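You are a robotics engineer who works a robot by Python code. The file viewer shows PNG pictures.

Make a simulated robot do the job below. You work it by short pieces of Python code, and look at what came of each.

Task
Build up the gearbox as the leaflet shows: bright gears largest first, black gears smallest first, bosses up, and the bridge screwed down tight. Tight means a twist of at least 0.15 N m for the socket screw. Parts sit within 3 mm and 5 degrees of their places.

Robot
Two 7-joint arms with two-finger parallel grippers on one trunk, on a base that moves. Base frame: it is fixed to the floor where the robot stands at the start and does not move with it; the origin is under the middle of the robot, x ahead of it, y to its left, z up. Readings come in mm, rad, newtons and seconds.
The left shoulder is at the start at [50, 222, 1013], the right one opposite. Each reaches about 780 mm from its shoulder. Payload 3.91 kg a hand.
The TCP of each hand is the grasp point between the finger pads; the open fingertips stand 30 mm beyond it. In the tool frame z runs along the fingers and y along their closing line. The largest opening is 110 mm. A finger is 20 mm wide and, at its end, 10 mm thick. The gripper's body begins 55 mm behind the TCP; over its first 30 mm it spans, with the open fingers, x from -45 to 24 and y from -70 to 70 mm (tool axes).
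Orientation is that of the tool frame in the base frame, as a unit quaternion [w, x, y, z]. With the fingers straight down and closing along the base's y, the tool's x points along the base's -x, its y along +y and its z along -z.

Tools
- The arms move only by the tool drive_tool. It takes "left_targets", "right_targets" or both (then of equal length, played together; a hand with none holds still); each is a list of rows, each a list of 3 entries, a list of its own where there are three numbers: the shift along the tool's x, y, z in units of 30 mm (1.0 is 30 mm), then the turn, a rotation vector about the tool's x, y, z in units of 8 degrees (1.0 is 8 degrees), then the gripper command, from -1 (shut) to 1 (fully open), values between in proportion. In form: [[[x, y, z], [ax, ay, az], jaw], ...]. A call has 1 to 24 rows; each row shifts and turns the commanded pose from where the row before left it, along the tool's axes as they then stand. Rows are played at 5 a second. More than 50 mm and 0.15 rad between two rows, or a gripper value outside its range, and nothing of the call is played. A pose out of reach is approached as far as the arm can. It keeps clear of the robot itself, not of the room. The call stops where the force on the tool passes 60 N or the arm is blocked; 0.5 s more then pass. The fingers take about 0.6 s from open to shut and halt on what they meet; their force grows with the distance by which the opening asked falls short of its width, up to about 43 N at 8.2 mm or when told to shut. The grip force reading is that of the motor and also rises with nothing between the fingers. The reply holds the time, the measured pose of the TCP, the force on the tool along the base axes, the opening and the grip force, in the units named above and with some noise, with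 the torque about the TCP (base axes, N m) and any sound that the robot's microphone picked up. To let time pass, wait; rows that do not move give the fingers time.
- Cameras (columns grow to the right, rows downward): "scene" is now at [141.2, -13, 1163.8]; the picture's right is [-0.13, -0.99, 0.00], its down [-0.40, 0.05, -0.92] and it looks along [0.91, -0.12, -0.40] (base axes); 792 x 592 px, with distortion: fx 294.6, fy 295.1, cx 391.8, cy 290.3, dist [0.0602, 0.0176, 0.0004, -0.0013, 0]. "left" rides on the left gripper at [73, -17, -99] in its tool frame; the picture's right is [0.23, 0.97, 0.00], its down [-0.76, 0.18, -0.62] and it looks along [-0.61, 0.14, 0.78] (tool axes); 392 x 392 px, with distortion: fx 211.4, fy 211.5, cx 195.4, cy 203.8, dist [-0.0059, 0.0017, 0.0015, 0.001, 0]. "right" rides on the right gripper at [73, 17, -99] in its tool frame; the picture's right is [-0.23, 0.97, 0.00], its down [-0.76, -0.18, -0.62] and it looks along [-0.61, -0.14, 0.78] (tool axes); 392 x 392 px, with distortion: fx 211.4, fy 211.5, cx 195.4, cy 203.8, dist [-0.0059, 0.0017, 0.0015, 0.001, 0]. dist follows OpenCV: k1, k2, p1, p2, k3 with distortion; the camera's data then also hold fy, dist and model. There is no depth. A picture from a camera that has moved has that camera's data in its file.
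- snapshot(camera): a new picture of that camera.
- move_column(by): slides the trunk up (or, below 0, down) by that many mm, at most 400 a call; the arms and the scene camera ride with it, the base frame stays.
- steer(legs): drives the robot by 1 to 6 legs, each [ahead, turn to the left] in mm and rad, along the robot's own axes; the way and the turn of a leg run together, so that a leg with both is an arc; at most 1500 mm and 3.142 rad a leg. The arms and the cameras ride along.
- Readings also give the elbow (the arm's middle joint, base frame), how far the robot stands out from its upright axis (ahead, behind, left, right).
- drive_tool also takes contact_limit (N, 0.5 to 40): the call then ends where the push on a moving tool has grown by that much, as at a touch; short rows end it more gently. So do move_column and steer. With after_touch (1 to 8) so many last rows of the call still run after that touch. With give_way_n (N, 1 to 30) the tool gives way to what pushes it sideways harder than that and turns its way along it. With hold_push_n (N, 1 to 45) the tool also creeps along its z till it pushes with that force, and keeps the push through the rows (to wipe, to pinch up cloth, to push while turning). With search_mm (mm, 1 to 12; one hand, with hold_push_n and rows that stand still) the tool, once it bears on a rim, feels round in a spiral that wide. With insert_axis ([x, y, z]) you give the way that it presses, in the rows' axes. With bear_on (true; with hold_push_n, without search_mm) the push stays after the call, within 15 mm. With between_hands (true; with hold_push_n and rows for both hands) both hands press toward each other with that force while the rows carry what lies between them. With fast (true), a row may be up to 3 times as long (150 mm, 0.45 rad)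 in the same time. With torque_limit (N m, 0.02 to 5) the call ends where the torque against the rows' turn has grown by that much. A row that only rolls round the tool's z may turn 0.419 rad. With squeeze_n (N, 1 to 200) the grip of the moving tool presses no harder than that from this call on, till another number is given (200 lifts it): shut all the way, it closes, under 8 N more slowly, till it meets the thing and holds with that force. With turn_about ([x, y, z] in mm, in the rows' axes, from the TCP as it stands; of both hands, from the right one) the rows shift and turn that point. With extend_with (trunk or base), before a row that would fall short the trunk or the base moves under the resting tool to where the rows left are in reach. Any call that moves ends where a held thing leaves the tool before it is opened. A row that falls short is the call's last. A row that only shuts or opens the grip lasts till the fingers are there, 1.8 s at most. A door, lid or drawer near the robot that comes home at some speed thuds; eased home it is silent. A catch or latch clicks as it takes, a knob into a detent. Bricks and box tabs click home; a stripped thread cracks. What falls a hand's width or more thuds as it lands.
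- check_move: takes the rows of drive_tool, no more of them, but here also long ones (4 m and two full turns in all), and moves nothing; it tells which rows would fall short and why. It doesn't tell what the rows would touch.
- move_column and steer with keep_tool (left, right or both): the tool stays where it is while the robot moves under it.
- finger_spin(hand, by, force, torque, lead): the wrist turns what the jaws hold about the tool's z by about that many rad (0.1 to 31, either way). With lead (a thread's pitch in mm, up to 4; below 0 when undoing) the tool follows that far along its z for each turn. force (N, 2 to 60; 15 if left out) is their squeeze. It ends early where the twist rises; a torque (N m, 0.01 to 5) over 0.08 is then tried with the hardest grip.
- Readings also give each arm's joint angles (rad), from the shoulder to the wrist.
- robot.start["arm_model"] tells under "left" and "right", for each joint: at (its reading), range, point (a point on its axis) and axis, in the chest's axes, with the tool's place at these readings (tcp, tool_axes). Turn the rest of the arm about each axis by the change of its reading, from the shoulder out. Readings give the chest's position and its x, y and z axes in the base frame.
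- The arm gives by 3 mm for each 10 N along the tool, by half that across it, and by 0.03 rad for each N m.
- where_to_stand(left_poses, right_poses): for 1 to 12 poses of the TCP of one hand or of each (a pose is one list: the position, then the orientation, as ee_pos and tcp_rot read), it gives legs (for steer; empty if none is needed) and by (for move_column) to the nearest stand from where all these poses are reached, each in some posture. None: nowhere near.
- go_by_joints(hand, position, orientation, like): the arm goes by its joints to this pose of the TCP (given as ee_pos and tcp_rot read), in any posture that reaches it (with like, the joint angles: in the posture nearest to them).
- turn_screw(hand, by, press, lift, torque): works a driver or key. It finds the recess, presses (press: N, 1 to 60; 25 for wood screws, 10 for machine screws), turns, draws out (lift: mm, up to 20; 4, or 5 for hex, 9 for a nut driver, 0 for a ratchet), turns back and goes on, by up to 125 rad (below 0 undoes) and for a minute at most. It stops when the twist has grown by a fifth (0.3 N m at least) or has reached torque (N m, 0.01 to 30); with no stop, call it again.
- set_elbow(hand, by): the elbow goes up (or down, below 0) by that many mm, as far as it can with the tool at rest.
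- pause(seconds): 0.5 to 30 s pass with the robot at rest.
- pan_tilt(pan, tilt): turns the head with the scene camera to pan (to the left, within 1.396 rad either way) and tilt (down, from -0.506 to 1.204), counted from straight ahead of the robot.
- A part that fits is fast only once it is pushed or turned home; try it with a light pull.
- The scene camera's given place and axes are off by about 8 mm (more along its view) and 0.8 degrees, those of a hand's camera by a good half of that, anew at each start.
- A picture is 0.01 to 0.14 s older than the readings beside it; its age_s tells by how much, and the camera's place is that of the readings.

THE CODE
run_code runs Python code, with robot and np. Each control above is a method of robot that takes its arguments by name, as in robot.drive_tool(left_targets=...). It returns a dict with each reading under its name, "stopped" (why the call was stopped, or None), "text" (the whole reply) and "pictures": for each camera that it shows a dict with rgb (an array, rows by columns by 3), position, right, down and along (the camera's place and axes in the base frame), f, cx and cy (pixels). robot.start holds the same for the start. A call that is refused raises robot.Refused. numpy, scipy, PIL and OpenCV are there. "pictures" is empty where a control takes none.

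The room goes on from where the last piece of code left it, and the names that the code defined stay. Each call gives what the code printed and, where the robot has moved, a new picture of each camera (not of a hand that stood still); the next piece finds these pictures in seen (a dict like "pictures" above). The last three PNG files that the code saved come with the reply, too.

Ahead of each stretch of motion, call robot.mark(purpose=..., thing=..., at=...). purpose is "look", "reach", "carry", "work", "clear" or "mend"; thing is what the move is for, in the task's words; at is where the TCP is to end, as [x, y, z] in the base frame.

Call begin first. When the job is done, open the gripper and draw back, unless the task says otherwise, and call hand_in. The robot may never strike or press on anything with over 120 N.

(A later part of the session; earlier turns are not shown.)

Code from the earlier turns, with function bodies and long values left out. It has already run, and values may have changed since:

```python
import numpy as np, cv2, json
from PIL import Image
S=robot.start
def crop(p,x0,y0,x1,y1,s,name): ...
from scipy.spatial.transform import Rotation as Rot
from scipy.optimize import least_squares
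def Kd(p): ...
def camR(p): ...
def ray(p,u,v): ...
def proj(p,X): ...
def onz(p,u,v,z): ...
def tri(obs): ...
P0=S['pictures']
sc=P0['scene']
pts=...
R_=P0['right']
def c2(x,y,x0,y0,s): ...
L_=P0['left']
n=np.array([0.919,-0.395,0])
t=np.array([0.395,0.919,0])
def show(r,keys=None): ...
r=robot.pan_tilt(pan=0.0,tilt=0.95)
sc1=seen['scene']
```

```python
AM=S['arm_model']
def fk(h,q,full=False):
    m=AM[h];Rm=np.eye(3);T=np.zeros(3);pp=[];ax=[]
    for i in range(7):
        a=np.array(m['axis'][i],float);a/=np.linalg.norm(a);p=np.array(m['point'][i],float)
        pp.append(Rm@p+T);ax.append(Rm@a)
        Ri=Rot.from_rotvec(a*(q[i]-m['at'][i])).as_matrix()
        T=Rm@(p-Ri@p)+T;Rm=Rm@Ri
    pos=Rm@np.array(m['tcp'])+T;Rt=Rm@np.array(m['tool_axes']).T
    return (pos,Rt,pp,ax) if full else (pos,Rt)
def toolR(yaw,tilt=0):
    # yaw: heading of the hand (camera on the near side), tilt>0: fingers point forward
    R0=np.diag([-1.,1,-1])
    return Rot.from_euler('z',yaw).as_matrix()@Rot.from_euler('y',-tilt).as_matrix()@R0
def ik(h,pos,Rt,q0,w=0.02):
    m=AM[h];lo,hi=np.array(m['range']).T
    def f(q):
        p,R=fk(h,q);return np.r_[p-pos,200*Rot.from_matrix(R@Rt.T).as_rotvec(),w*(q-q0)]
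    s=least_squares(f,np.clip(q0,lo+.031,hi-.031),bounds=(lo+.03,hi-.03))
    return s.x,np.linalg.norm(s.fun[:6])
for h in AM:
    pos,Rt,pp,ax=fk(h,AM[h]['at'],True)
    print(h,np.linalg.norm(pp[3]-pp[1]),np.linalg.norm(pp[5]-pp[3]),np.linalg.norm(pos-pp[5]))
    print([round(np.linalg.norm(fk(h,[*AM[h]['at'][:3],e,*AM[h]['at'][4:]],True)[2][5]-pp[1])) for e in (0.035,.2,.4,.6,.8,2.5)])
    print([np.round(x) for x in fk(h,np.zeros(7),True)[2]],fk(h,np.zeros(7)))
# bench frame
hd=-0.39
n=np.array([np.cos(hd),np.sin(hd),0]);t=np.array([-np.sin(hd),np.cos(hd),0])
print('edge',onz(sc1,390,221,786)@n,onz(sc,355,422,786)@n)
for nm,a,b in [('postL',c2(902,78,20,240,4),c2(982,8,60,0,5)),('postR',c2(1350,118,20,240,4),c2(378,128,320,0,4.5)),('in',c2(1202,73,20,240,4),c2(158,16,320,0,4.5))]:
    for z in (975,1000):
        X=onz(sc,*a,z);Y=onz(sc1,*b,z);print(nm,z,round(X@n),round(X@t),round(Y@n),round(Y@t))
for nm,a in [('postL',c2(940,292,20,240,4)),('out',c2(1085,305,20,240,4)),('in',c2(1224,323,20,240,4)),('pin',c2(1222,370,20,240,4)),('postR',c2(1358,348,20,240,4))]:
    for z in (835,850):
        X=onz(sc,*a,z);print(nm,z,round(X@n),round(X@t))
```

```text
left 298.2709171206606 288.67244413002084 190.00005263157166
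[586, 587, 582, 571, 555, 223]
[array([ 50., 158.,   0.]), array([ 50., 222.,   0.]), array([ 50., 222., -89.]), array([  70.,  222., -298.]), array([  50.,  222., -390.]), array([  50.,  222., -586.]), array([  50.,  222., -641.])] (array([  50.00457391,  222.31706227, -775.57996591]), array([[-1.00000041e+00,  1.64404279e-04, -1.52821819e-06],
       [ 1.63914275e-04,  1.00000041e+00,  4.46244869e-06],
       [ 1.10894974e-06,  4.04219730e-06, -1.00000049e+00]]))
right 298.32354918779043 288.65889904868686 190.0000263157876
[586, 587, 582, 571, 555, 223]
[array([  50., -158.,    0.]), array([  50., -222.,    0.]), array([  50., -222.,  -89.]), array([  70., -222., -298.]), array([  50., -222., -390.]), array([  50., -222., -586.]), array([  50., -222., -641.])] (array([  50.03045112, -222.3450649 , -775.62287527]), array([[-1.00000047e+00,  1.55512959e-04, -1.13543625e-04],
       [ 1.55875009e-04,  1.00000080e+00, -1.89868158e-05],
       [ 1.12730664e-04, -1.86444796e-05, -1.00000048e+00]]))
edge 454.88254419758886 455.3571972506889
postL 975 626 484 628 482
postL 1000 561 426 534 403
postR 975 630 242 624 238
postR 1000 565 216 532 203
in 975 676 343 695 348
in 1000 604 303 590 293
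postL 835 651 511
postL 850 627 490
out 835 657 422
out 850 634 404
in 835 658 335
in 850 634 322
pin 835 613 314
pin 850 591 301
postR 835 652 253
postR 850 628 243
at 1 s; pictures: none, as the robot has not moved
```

```python
def sim(legs,x=3.2,y=0.7,h=0.):
    out=[]
    for L,a in legs:
        for i in range(50):
            x+=L/50*np.cos(h+a/100);y+=L/50*np.sin(h+a/100);h+=a/50
        out.append((x,y,h))
    return out
goal=n*(455-180)+t*372
def legs_of(p): return [[100,p[0]],[p[1],0],[130,hd-p[0]],[30,0]]
s=least_squares(lambda p:np.array(sim(legs_of(p))[-1][:2])-goal[:2],[0.7,250])
legs=[[float(round(a,1)),float(round(b,3))] for a,b in legs_of(s.x)]
print(goal,legs,[(round(np.dot([x,y],n[:2])),round(np.dot([x,y],t[:2])),round(h-hd,2)) for x,y,h in sim(legs)])
robot.mark(purpose='reach',thing='gearbox on the bench',at=[float(v) for v in (goal+n*315+t*130+[0,0,1245]).round(0)])
r=robot.move_column(by=120)
print(r['text'])
if r['stopped'] is None:
    r=robot.steer(legs=legs)
    print(r['text'])
```

```text
[395.78008189 239.51435611   0.        ] [[100.0, 0.855], [241.0, 0.0], [130.0, -1.245], [30.0, 0.0]] [(69, 73, 1.25), (146, 301, 1.25), (245, 372, -0.0), (275, 372, -0.0)]
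time_s: 3.4
left_ee_pos: [316.8, 128.9, 1243.5]
left_tcp_rot: [0.0, -0.001, 1.0, -0.001]
left_contact_force: [-0.4, 0.1, 0.7]
left_torque: [0.02, 0.01, -0.01]
left_gripper_width: 110.0
left_grip_force: 0.0
left_joint angles: [2.264, 0.599, -1.37, 1.716, 2.29, -2.009, 1.347]
left_elbow: [247.0, 373.4, 1299.5]
right_ee_pos: [295.6, -172.3, 1345.6]
right_tcp_rot: [0.0, 0.002, 1.0, 0.001]
right_contact_force: [-0.7, 0.2, -0.6]
right_torque: [0.0, 0.0, 0.0]
right_gripper_width: 109.9
right_grip_force: 0.0
right_joint angles: [2.953, 0.485, -2.154, 1.398, -0.468, 2.009, -2.346]
right_elbow: [112.0, -344.0, 1397.4]
trunk travel left (down, up): [-375.0, 108.0]
robot x, y, heading: [3.2, 0.7, -0.001]
stands out: [362.0, 293.0, 439.0, 421.0]
chest position: [0.3, 1.8, 1131.8]
chest axes: [[1.0, 0.0, -0.0002], [0.0, 1.0, 0.0001], [0.0002, -0.0001, 1.0]]
head pan, tilt: [-0.002, 0.949]
time_s: 11.2
left_ee_pos: [736.5, 250.3, 1243.8]
left_tcp_rot: [-0.001, 0.181, 0.983, 0.0]
left_contact_force: [1.0, -0.4, 0.6]
left_torque: [-0.05, 0.05, 0.01]
left_gripper_width: 110.0
left_grip_force: 0.1
left_joint angles: [2.264, 0.599, -1.368, 1.716, 2.29, -2.009, 1.347]
left_elbow: [760.0, 503.7, 1301.6]
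right_ee_pos: [609.1, -22.5, 1346.1]
right_tcp_rot: [-0.001, 0.183, 0.983, 0.001]
right_contact_force: [0.6, 0.7, 0.5]
right_torque: [0.01, 0.0, 0.02]
right_gripper_width: 109.9
right_grip_force: 0.0
right_joint angles: [2.951, 0.485, -2.15, 1.396, -0.469, 2.011, -2.344]
right_elbow: [374.5, -117.1, 1394.6]
trunk travel left (down, up): [-374.0, 108.0]
robot x, y, heading: [398.2, 240.8, -0.361]
stands out: [362.0, 293.0, 439.0, 421.0]
chest position: [395.0, 244.6, 1132.5]
chest axes: [[0.934, -0.3572, -0.0007], [0.3572, 0.934, 0.0], [0.0006, -0.0002, 1.0]]
head pan, tilt: [-0.002, 0.949]
at 11 s; pictures: scene, right, left
```

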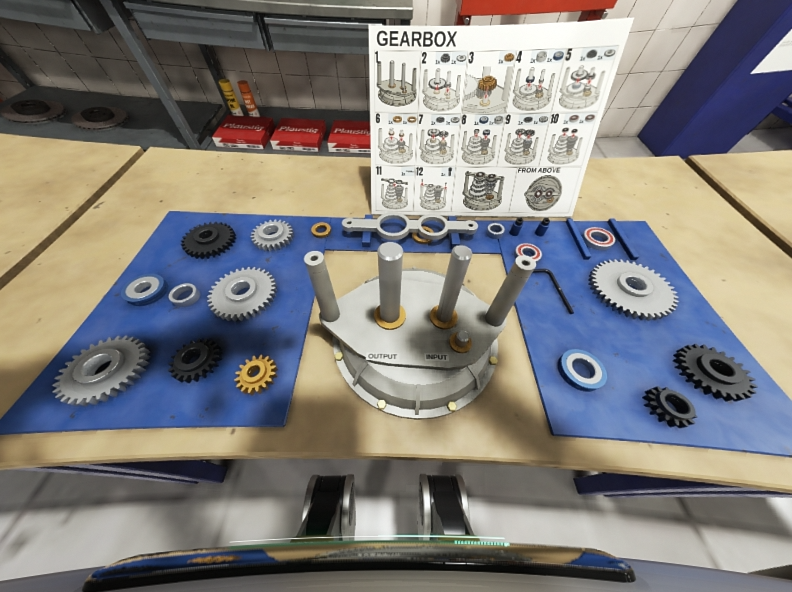

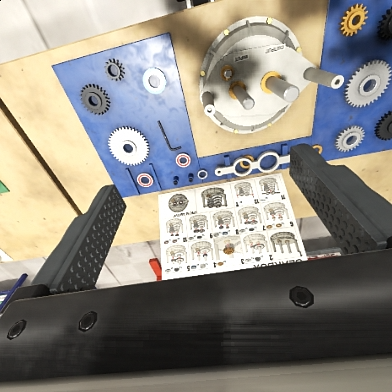

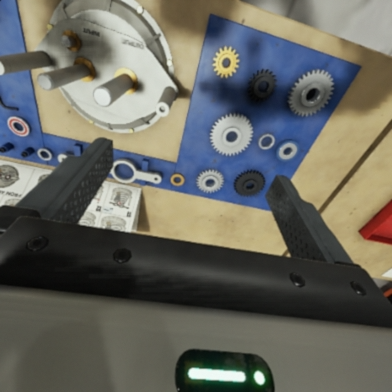

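```python
last=r
r1=robot.snapshot(camera='scene'); print(r1.keys()); print(r1['text'][:600])
def snap(cam,N=4):
    ims=[];pos=[];ax={k:[] for k in('right','down','along')}
    for i in range(N):
        q=robot.snapshot(camera=cam);p=q['pictures'][cam]
        ims.append(p['rgb'].astype(float));pos.append(p['position'])
        for k in ax: ax[k].append(p[k])
    p=dict(p);p['rgb']=np.mean(ims,0);p['position']=np.mean(pos,0)
    for k in ax:p[k]=np.mean(ax[k],0)
    return p
def crop(p,x0,y0,x1,y1,s,name,gamma=1.0):
    im=p['rgb'] if isinstance(p,dict) else p
    im=np.asarray(im,np.float32)[y0:y1,x0:x1]
    im=cv2.resize(im,None,fx=s,fy=s,interpolation=cv2.INTER_CUBIC).clip(0,255)
    im=(255*(im/255)**gamma).astype(np.uint8)
    if name: Image.fromarray(im).save(name)
    return im
sc2=snap('scene');R2=snap('right');L2=snap('left')
crop(sc2,365,15,640,220,5.5,'a.png')
crop(sc2,30,200,350,430,4.6,'b.png',.8)
crop(sc2,470,200,780,440,4.6,'c.png',.8)
```

```text
dict_keys(['stopped', 'text', 'taken', 'pictures'])
taken
at 11 s; pictures: a.png, b.png, c.png
```

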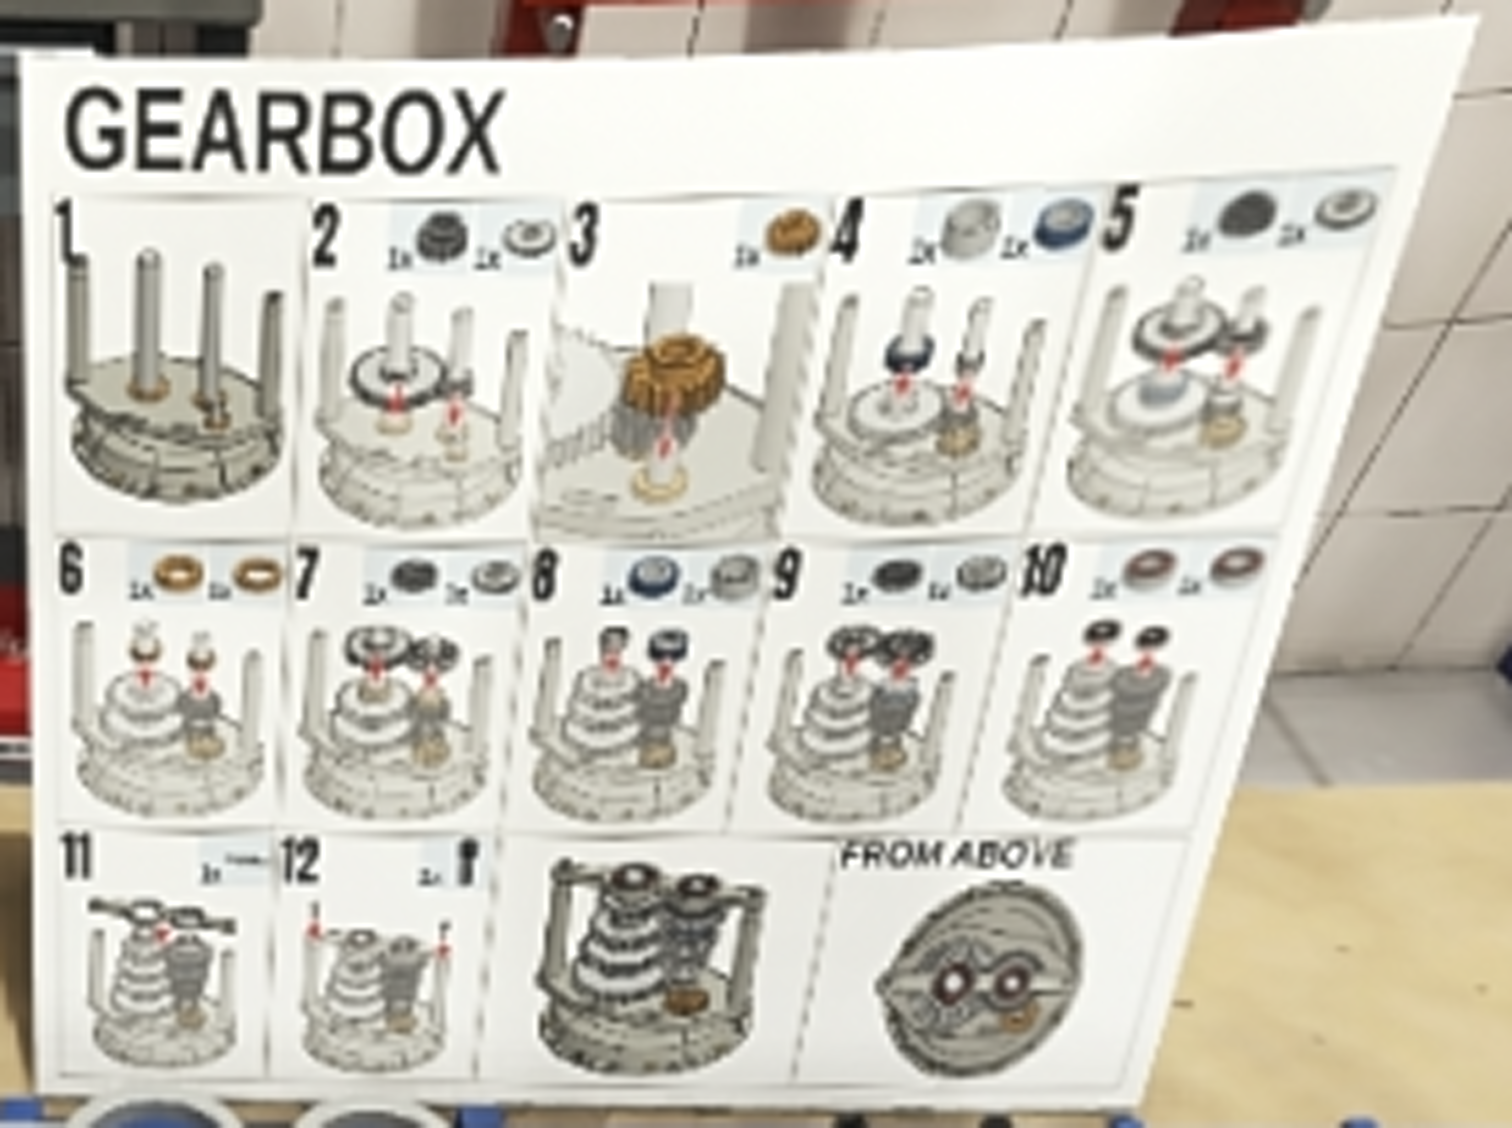

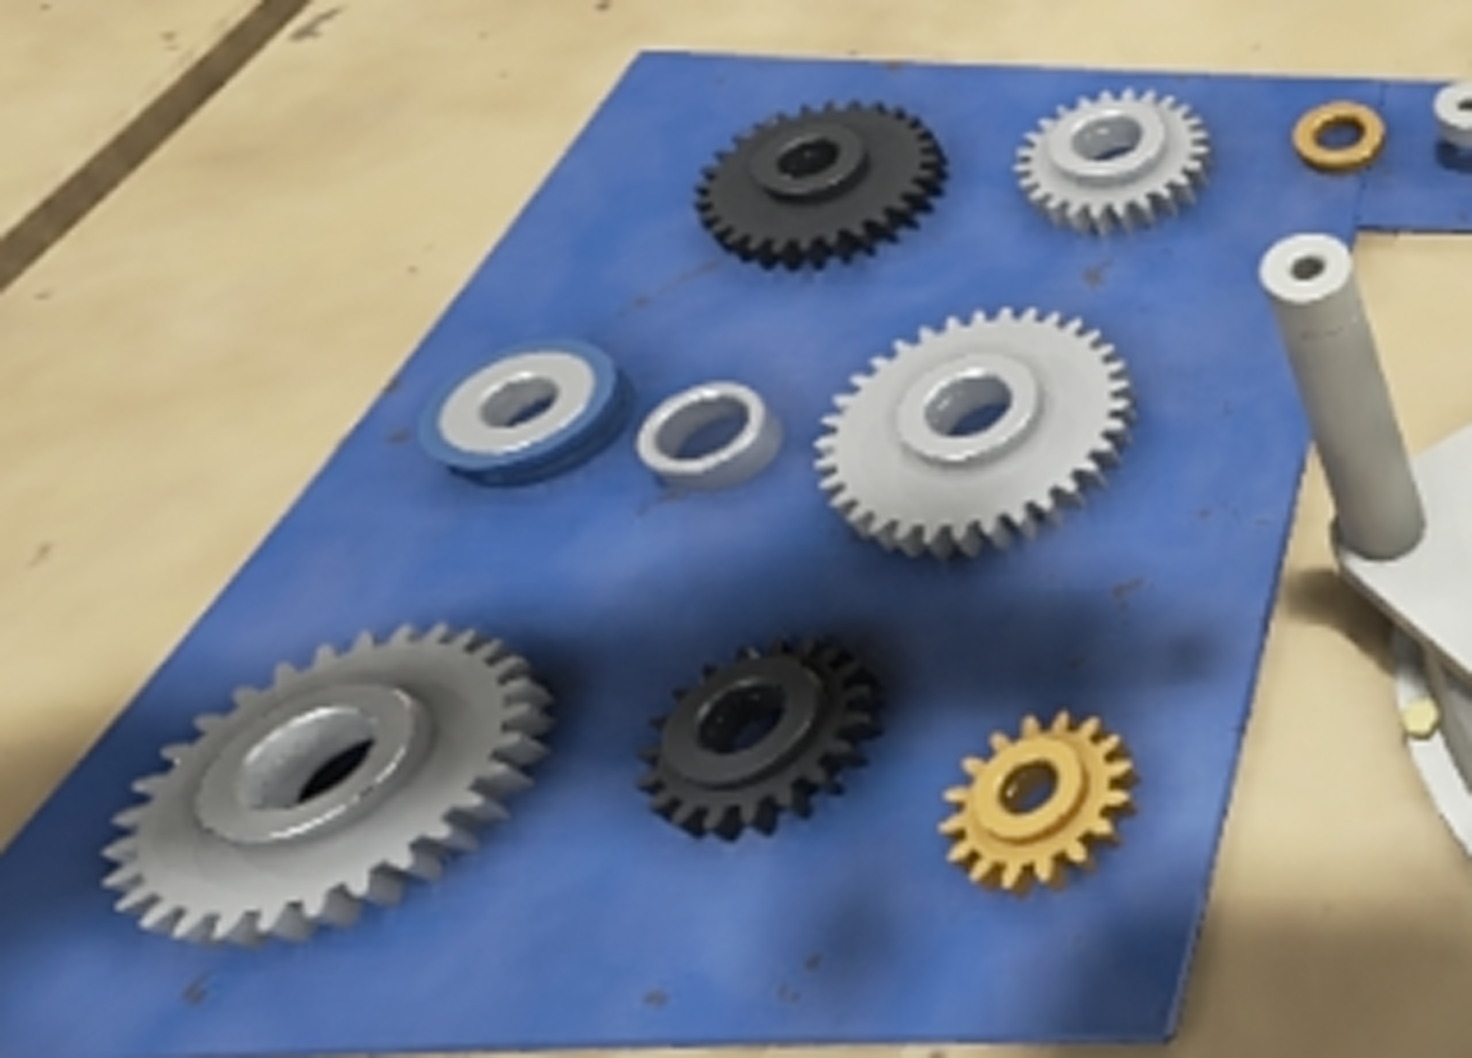

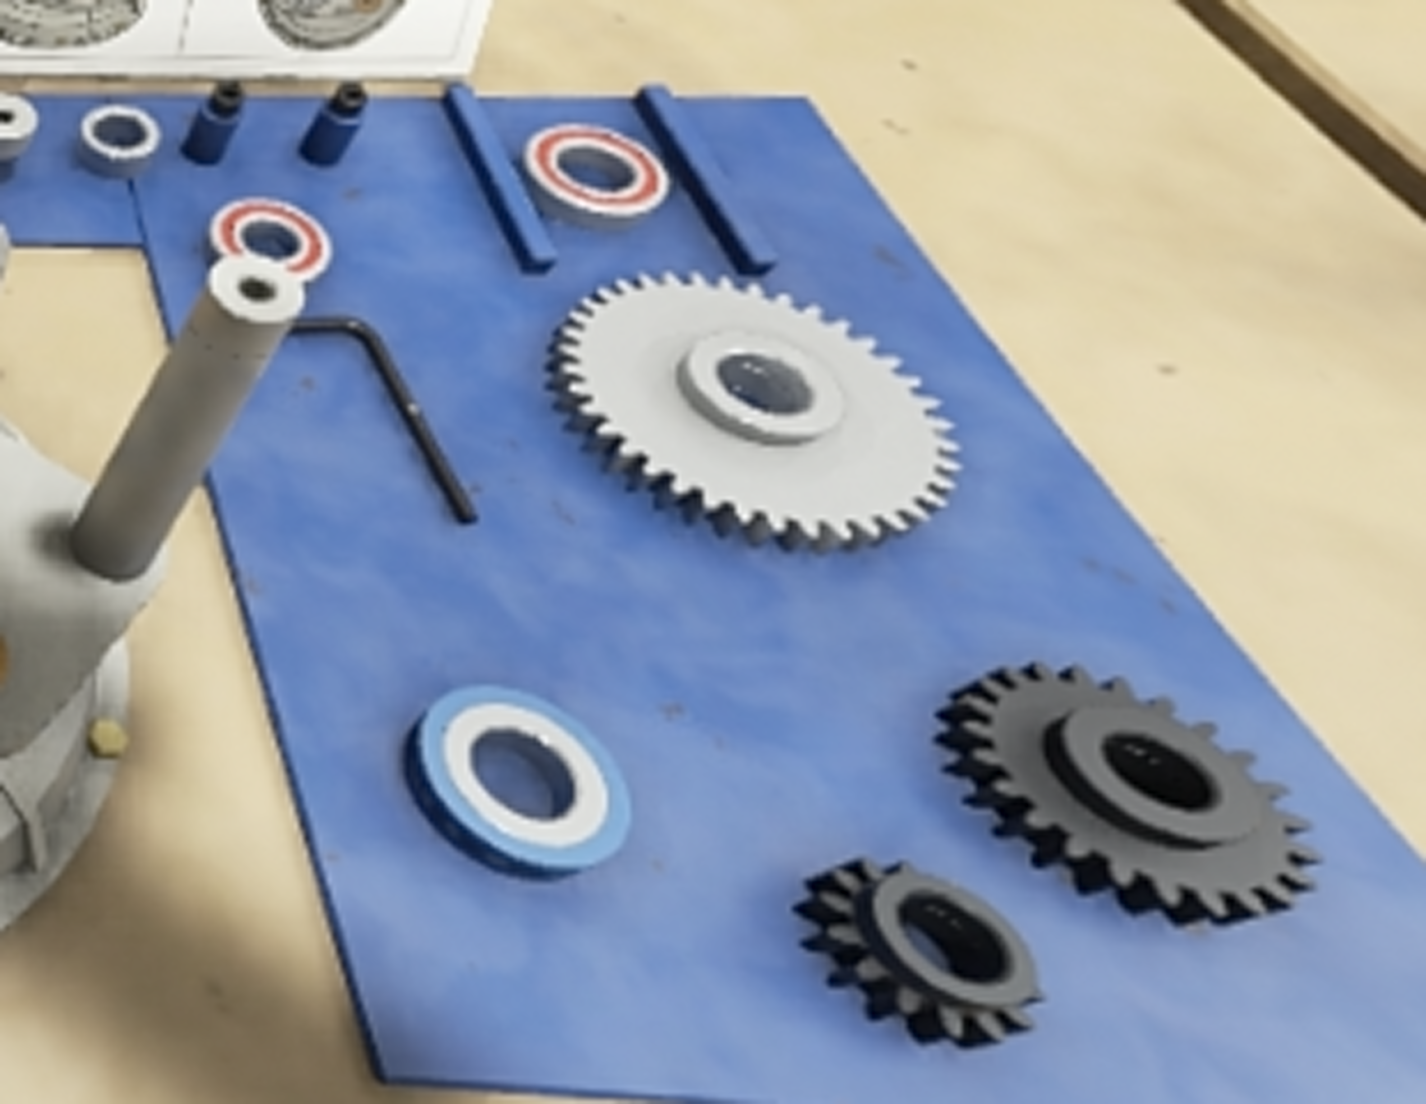

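```python
crop(sc2,295,205,555,430,5.5,'a.png',1.2)
crop(R2,50,0,392,220,4.4,'b.png',1.2)
crop(L2,0,0,370,220,4,'c.png')
```

```text
at 11 s; pictures: a.png, b.png, c.png
```

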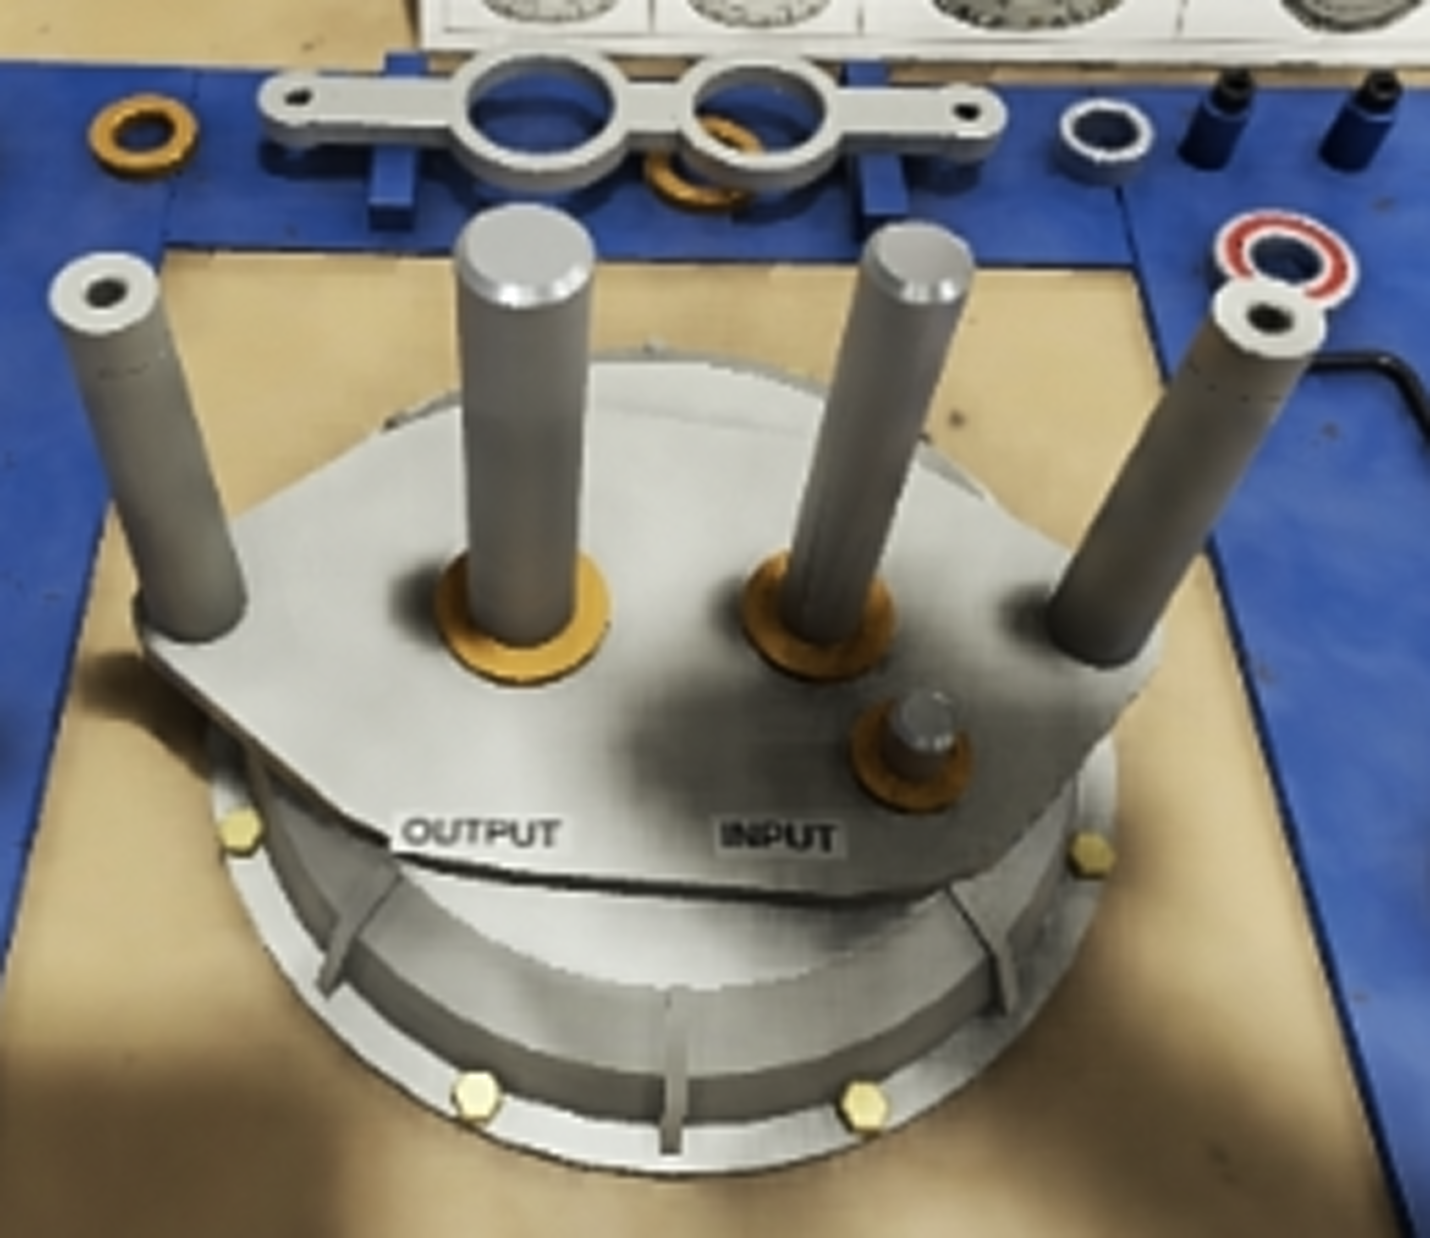

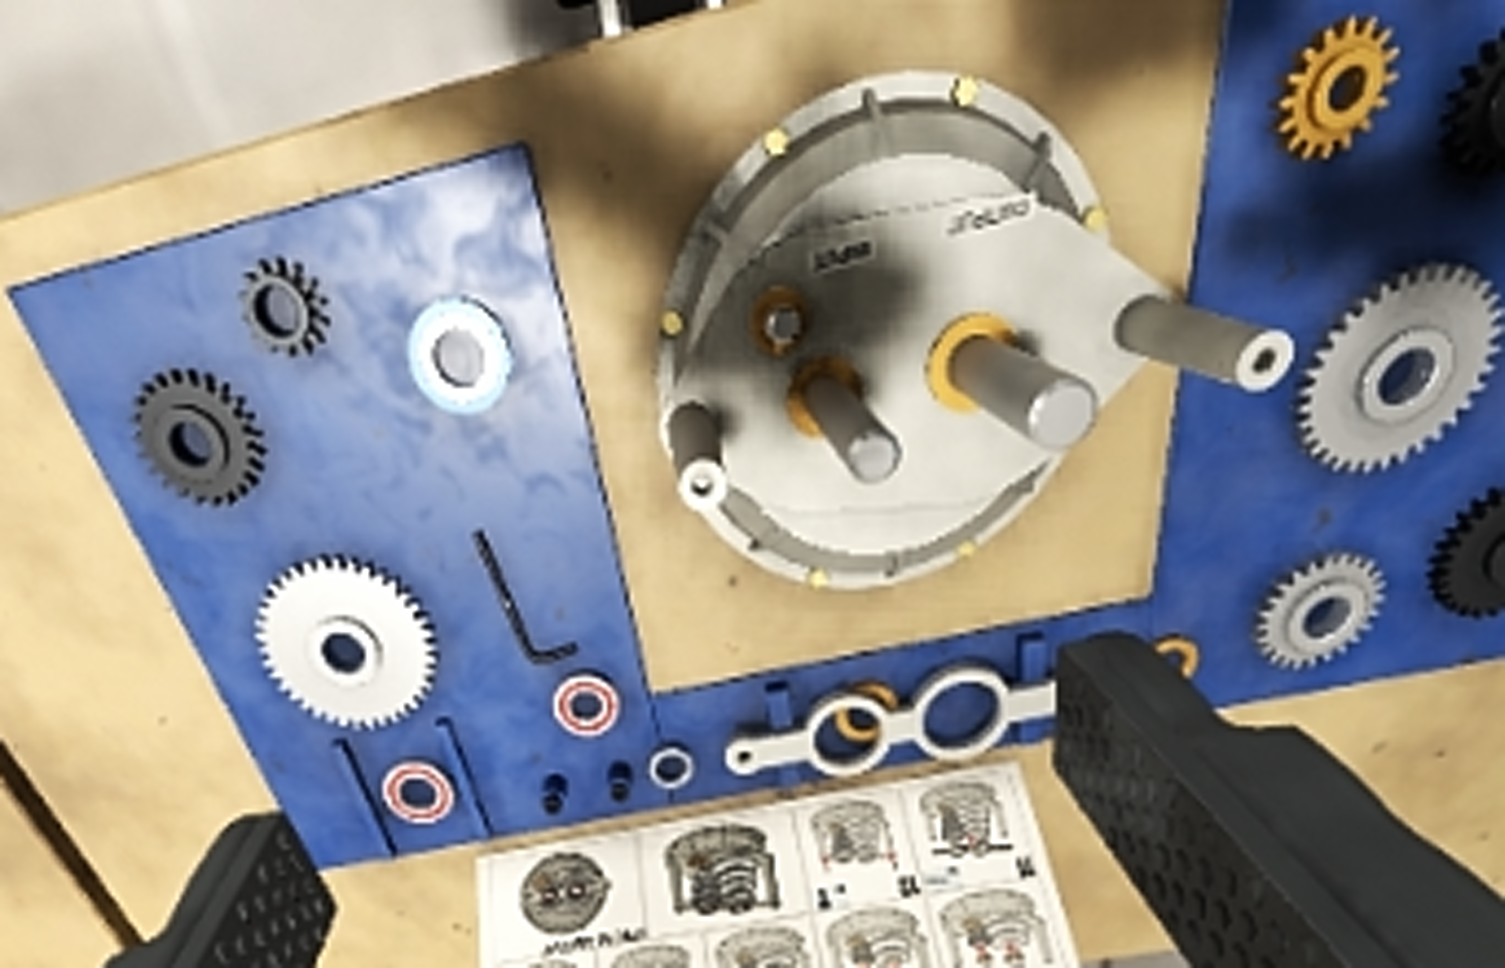

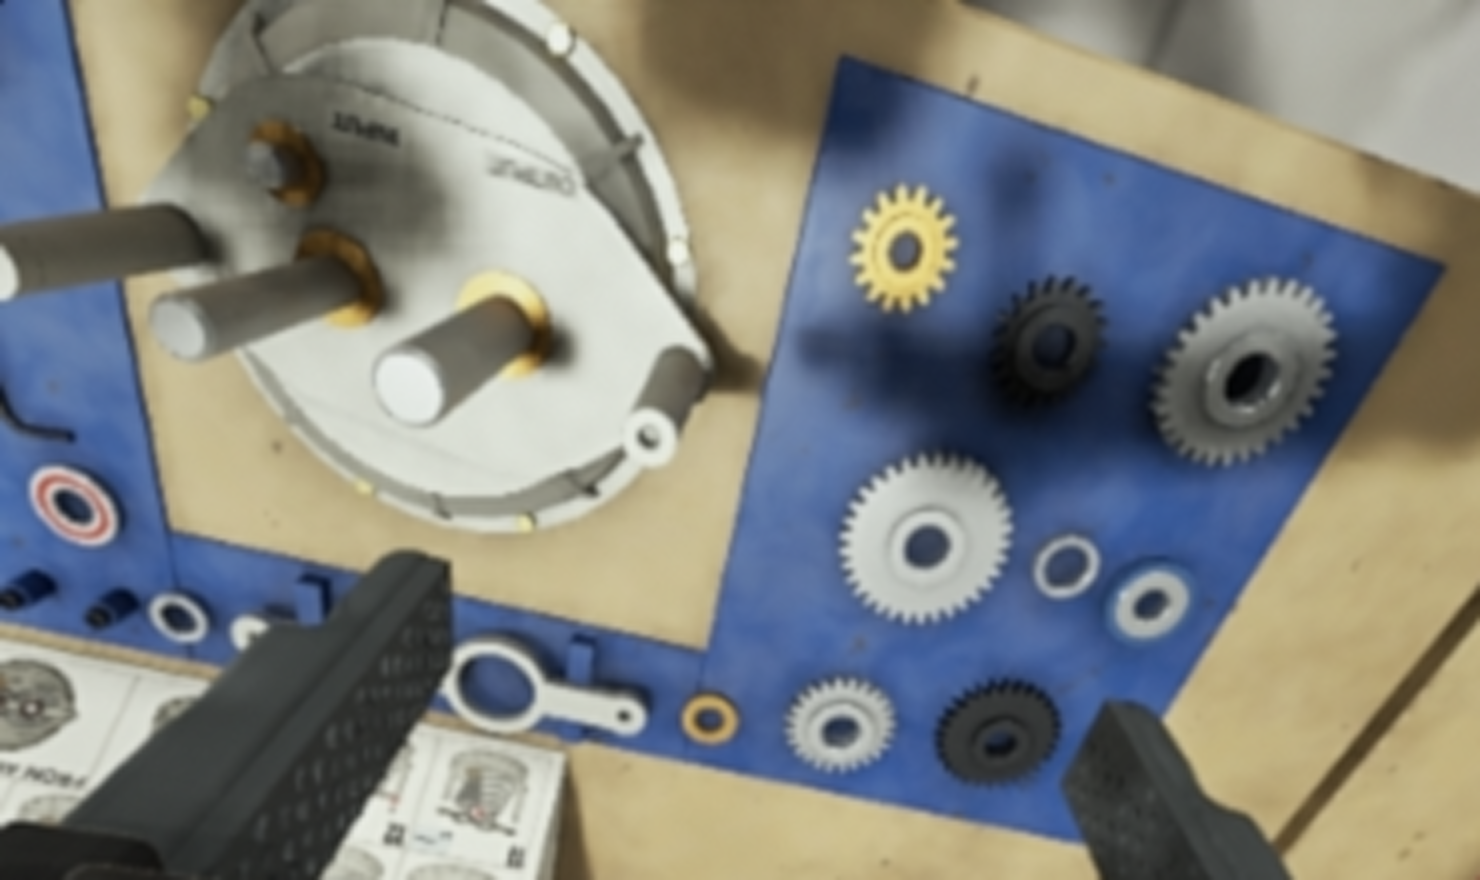

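```python
def mk(x0,y0,s,d): return {k:c2(x,y,x0,y0,s) for k,(x,y) in d.items()}
oS={**mk(295,205,5.5,dict(postL=(105,292),postR=(1269,318),out=(525,246),inp=(919,255),pin=(925,713),b1=(241,830),b2=(476,1094),b3=(863,1106),b4=(1093,853),washer1=(143,130),brL=(297,96),brR=(965,111),spacerB=(1106,129),bear1=(1286,257),mL=(163,250),mR=(1131,266))),
**mk(30,200,4.6,dict(blk4=(806,158),bri4=(1106,137),collarL=(518,401),spacerL=(701,428),bri2=(967,402),bri3=(306,760),blk2=(740,717),brass=(1027,787),mLfr=(1171,1040))),
**mk(470,200,4.6,dict(bear2=(597,170),bri1=(765,382),collarR=(523,774),blk3=(1162,773),blk1=(953,938),mRfl=(383,1080),scr1=(229,94),scr2=(351,95)))}
oR=mk(50,0,4.4,dict(postL=(1264,359),postR=(702,485),out=(1062,413),inp=(874,456),pin=(782,325),b1=(1094,217),b2=(965,92),b3=(776,142),b4=(671,323),b5=(818,579),b6=(966,550),brR=(743,757),spacerB=(671,767),bear1=(586,706),bear2=(418,792),bri1=(343,653),blk3=(194,441),blk1=(277,309),collarR=(459,357),brass=(1346,90),bri2=(1408,378),bri4=(1326,617),mL=(1152,598),mR=(652,694),mRfl=(527,145),scr1=(621,792),scr2=(551,805)))
oL=mk(0,0,4,dict(postL=(650,436),out=(406,387),inp=(177,328),pin=(262,163),b1=(679,249),b2=(558,39),b4=(198,106),b5=(366,488),b6=(527,523),brL=(624,716),washer1=(709,719),spacerB=(177,617),bear1=(73,506),brass=(905,251),blk2=(1054,345),bri3=(1251,378),bri2=(928,546),spacerL=(1067,567),collarL=(1151,603),bri4=(841,729),blk4=(1000,740),mL=(708,652),mR=(171,532),mLfr=(840,55),scr1=(98,619),scr2=(6,600)))
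CAL={'scene':np.zeros(6),'left':np.zeros(6),'right':np.zeros(6)}
def corr(p,cam,c=None):
    c=CAL[cam] if c is None else c
    q=dict(p);Rm=camR(p);q['position']=np.array(p['position'])+Rm@c[:3]
    Rn=Rm@Rot.from_rotvec(c[3:]).as_matrix();q['right'],q['down'],q['along']=Rn.T
    return q
VIEWS=[('scene',sc2,oS),('right',R2,oR),('left',L2,oL)]
def ba(VIEWS,extra=None,sig=0.35):
    names=sorted({k for _,_,o in VIEWS for k in o if sum(k in v[2] for v in VIEWS)>1})
    X0=np.array([tri([(corr(p,c),*o[k]) for c,p,o in VIEWS if k in o])[0] for k in names])
    cams=['scene','left','right'];pri={'scene':[4,4,7,.009,.009,.009],'left':[2.5,2.5,4,.005,.005,.005],'right':[2.5,2.5,4,.005,.005,.005]}
    def f(x):
        X=dict(zip(names,x[18:].reshape(-1,3)));res=[]
        C={c:x[6*i:6*i+6] for i,c in enumerate(cams)}
        for c,p,o in VIEWS:
            ks=[k for k in o if k in X]
            res.append(((proj(corr(p,c,C[c]),[X[k] for k in ks])-np.array([o[k] for k in ks]))/sig).ravel())
        for c in cams: res.append(C[c]/pri[c])
        if extra: res.append(extra(X))
        return np.concatenate(res)
    s=least_squares(f,np.r_[np.concatenate([CAL[c] for c in cams]),X0.ravel()],loss='soft_l1',x_scale='jac')
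    return {c:s.x[6*i:6*i+6] for i,c in enumerate(cams)},dict(zip(names,s.x[18:].reshape(-1,3))),s
def lev(X):
    g=[['bri1','bri2','bri3','bri4','blk1','blk2','blk3','blk4'],['postL','postR'],['out','inp'],['mL','mR','mLfr','mRfl'],['b1','b2','b3','b4','b5','b6'],['collarL','collarR','spacerL','spacerB']]
    return np.concatenate([(lambda z:(z-z.mean())/0.7)(np.array([X[k][2] for k in a])) for a in g])
C,X,s=ba(VIEWS,lev)
print({k:v.round(4) for k,v in C.items()},np.sqrt(np.mean(s.fun**2)))
O=np.array([395.,244.6,0]);HD=-0.3652
RW=Rot.from_euler('z',HD).as_matrix()
def toW(p): return (np.asarray(p,float)-O)@RW
def frW(p): return np.asarray(p,float)@RW.T+O
for k,v in X.items(): print(k,toW(v).round(1))
CAL.update(C)
```

```text
{'scene': array([ 2.9190e+00, -3.0297e+00, -6.2667e+00,  1.1400e-02,  5.3000e-03,
       -7.0000e-03]), 'left': array([ 2.2479e+00,  1.3531e+00, -1.1539e+00, -7.2000e-03,  3.0000e-04,
        4.0000e-04]), 'right': array([-1.0779e+00, -2.2810e+00,  7.0993e+00,  7.5000e-03, -1.9000e-03,
       -9.0000e-04])} 0.5631509670976693
b1 [298.7  72.8 827.9]
b2 [231.3   7.5 827.7]
b3 [228.9 -86.7 827.8]
b4 [ 293.9 -156.   828.1]
b5 [458.9 -91.5 827.8]
b6 [460.    3.2 827.8]
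bear1 [ 508.5 -263.4  832.3]
bear2 [ 549.2 -407.8  830.4]
blk1 [ 236.8 -362.8  842.2]
blk2 [294.5 273.3 842.4]
blk3 [ 285.7 -443.   842.5]
blk4 [535.7 342.3 842.5]
brL [572.6  79.3 846.2]
brR [ 568.5 -161.   844.5]
brass [272.5 184.4 839.7]
bri1 [ 428.1 -409.9  842. ]
bri2 [413.4 244.3 842.3]
bri3 [284.5 383.5 842.2]
bri4 [552.4 228.7 842.2]
collarL [418.5 399.5 834.3]
collarR [ 282.  -275.9  834.2]
inp [ 342.  -81. 1007.]
mL [525.8 127.1 816.7]
mLfr [207.5 133.7 816.9]
mR [ 519.1 -217.9  817. ]
mRfl [ 199.8 -213.8  817.1]
out [ 343.5   -3.2 1007.1]
pin [301.4 -99.9 891.6]
postL [345.6  83.9 990.2]
postR [ 340.9 -155.1  989.9]
scr1 [ 571.2 -253.4  853.7]
scr2 [ 570.5 -305.1  853.1]
spacerB [ 570.4 -214.9  834.4]
spacerL [407.8 335.8 834.1]
washer1 [572.9 137.7 828.9]
at 11 s; pictures: none, as the robot has not moved
```

```python
def ortho(p,cx,cy,z,half,s=5,gamma=1.0,grid=True,norm=False):
    # top view in work frame: up = +x, left = +y
    N=int(2*half*s);a=(np.arange(N)+.5)/s-half
    XX=cx-a[:,None]+0*a[None,:];YY=cy-a[None,:]+0*a[:,None]
    Pw=np.stack([XX,YY,np.full_like(XX,z)],-1).reshape(-1,3)
    Xc=(frW(Pw)-p['position'])@camR(p)
    x=Xc[:,0]/Xc[:,2];y=Xc[:,1]/Xc[:,2];K,d=Kd(p);r2=x*x+y*y
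    g=1+d[0]*r2+d[1]*r2**2+d[4]*r2**3
    u=K[0,0]*(x*g+2*d[2]*x*y+d[3]*(r2+2*x*x))+K[0,2];v=K[1,1]*(y*g+d[2]*(r2+2*y*y)+2*d[3]*x*y)+K[1,2]
    im=cv2.remap(np.asarray(p['rgb'],np.float32),u.reshape(N,N).astype(np.float32),v.reshape(N,N).astype(np.float32),cv2.INTER_CUBIC).clip(0,255)
    im=(255*(im/255)**gamma).astype(np.uint8).copy()
    if grid:
        for k in range(-int(half//10)*10,int(half)+1,10):
            c=int(round((k+half)*s));m=int(half*s)
            cv2.line(im,(c,m-4),(c,m+4),(255,0,0),1);cv2.line(im,(m-4,c),(m+4,c),(255,0,0),1)
    return im
def tile(ims,nc,name):
    h=max(i.shape[0] for i in ims);w=max(i.shape[1] for i in ims);nr=-(-len(ims)//nc)
    T=np.zeros((nr*h,nc*w,3),np.uint8)
    for k,i in enumerate(ims): T[k//nc*h:k//nc*h+i.shape[0],k%nc*w:k%nc*w+i.shape[1]]=i
    Image.fromarray(T).save(name)
W={k:toW(v) for k,v in X.items()}
s2=corr(sc2,'scene');r2=corr(R2,'right');l2=corr(L2,'left')
tile([ortho(s2,*W[k][:2],834,70,3.6,1.3) for k in('bri1','bri2','bri3','bri4')]+[ortho(s2,*W[k][:2],834,70,3.6,.6) for k in('blk1','blk2','blk3','blk4')]+[ortho(s2,*W['brass'][:2],834,70,3.6)],3,'a.png')
tile([ortho(s2,*W[k],35,5.4,1.2) for k in('bri1','bri2','blk1','brass','collarL','collarR','spacerL','spacerB','bear1','bear2','out','inp','pin','postL')]+[ortho(s2,*W['washer1'],35,5.4),ortho(s2,*W['scr1'],35,5.4,.6)],4,'b.png')
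```

```text
at 11 s; pictures: a.png, b.png
```

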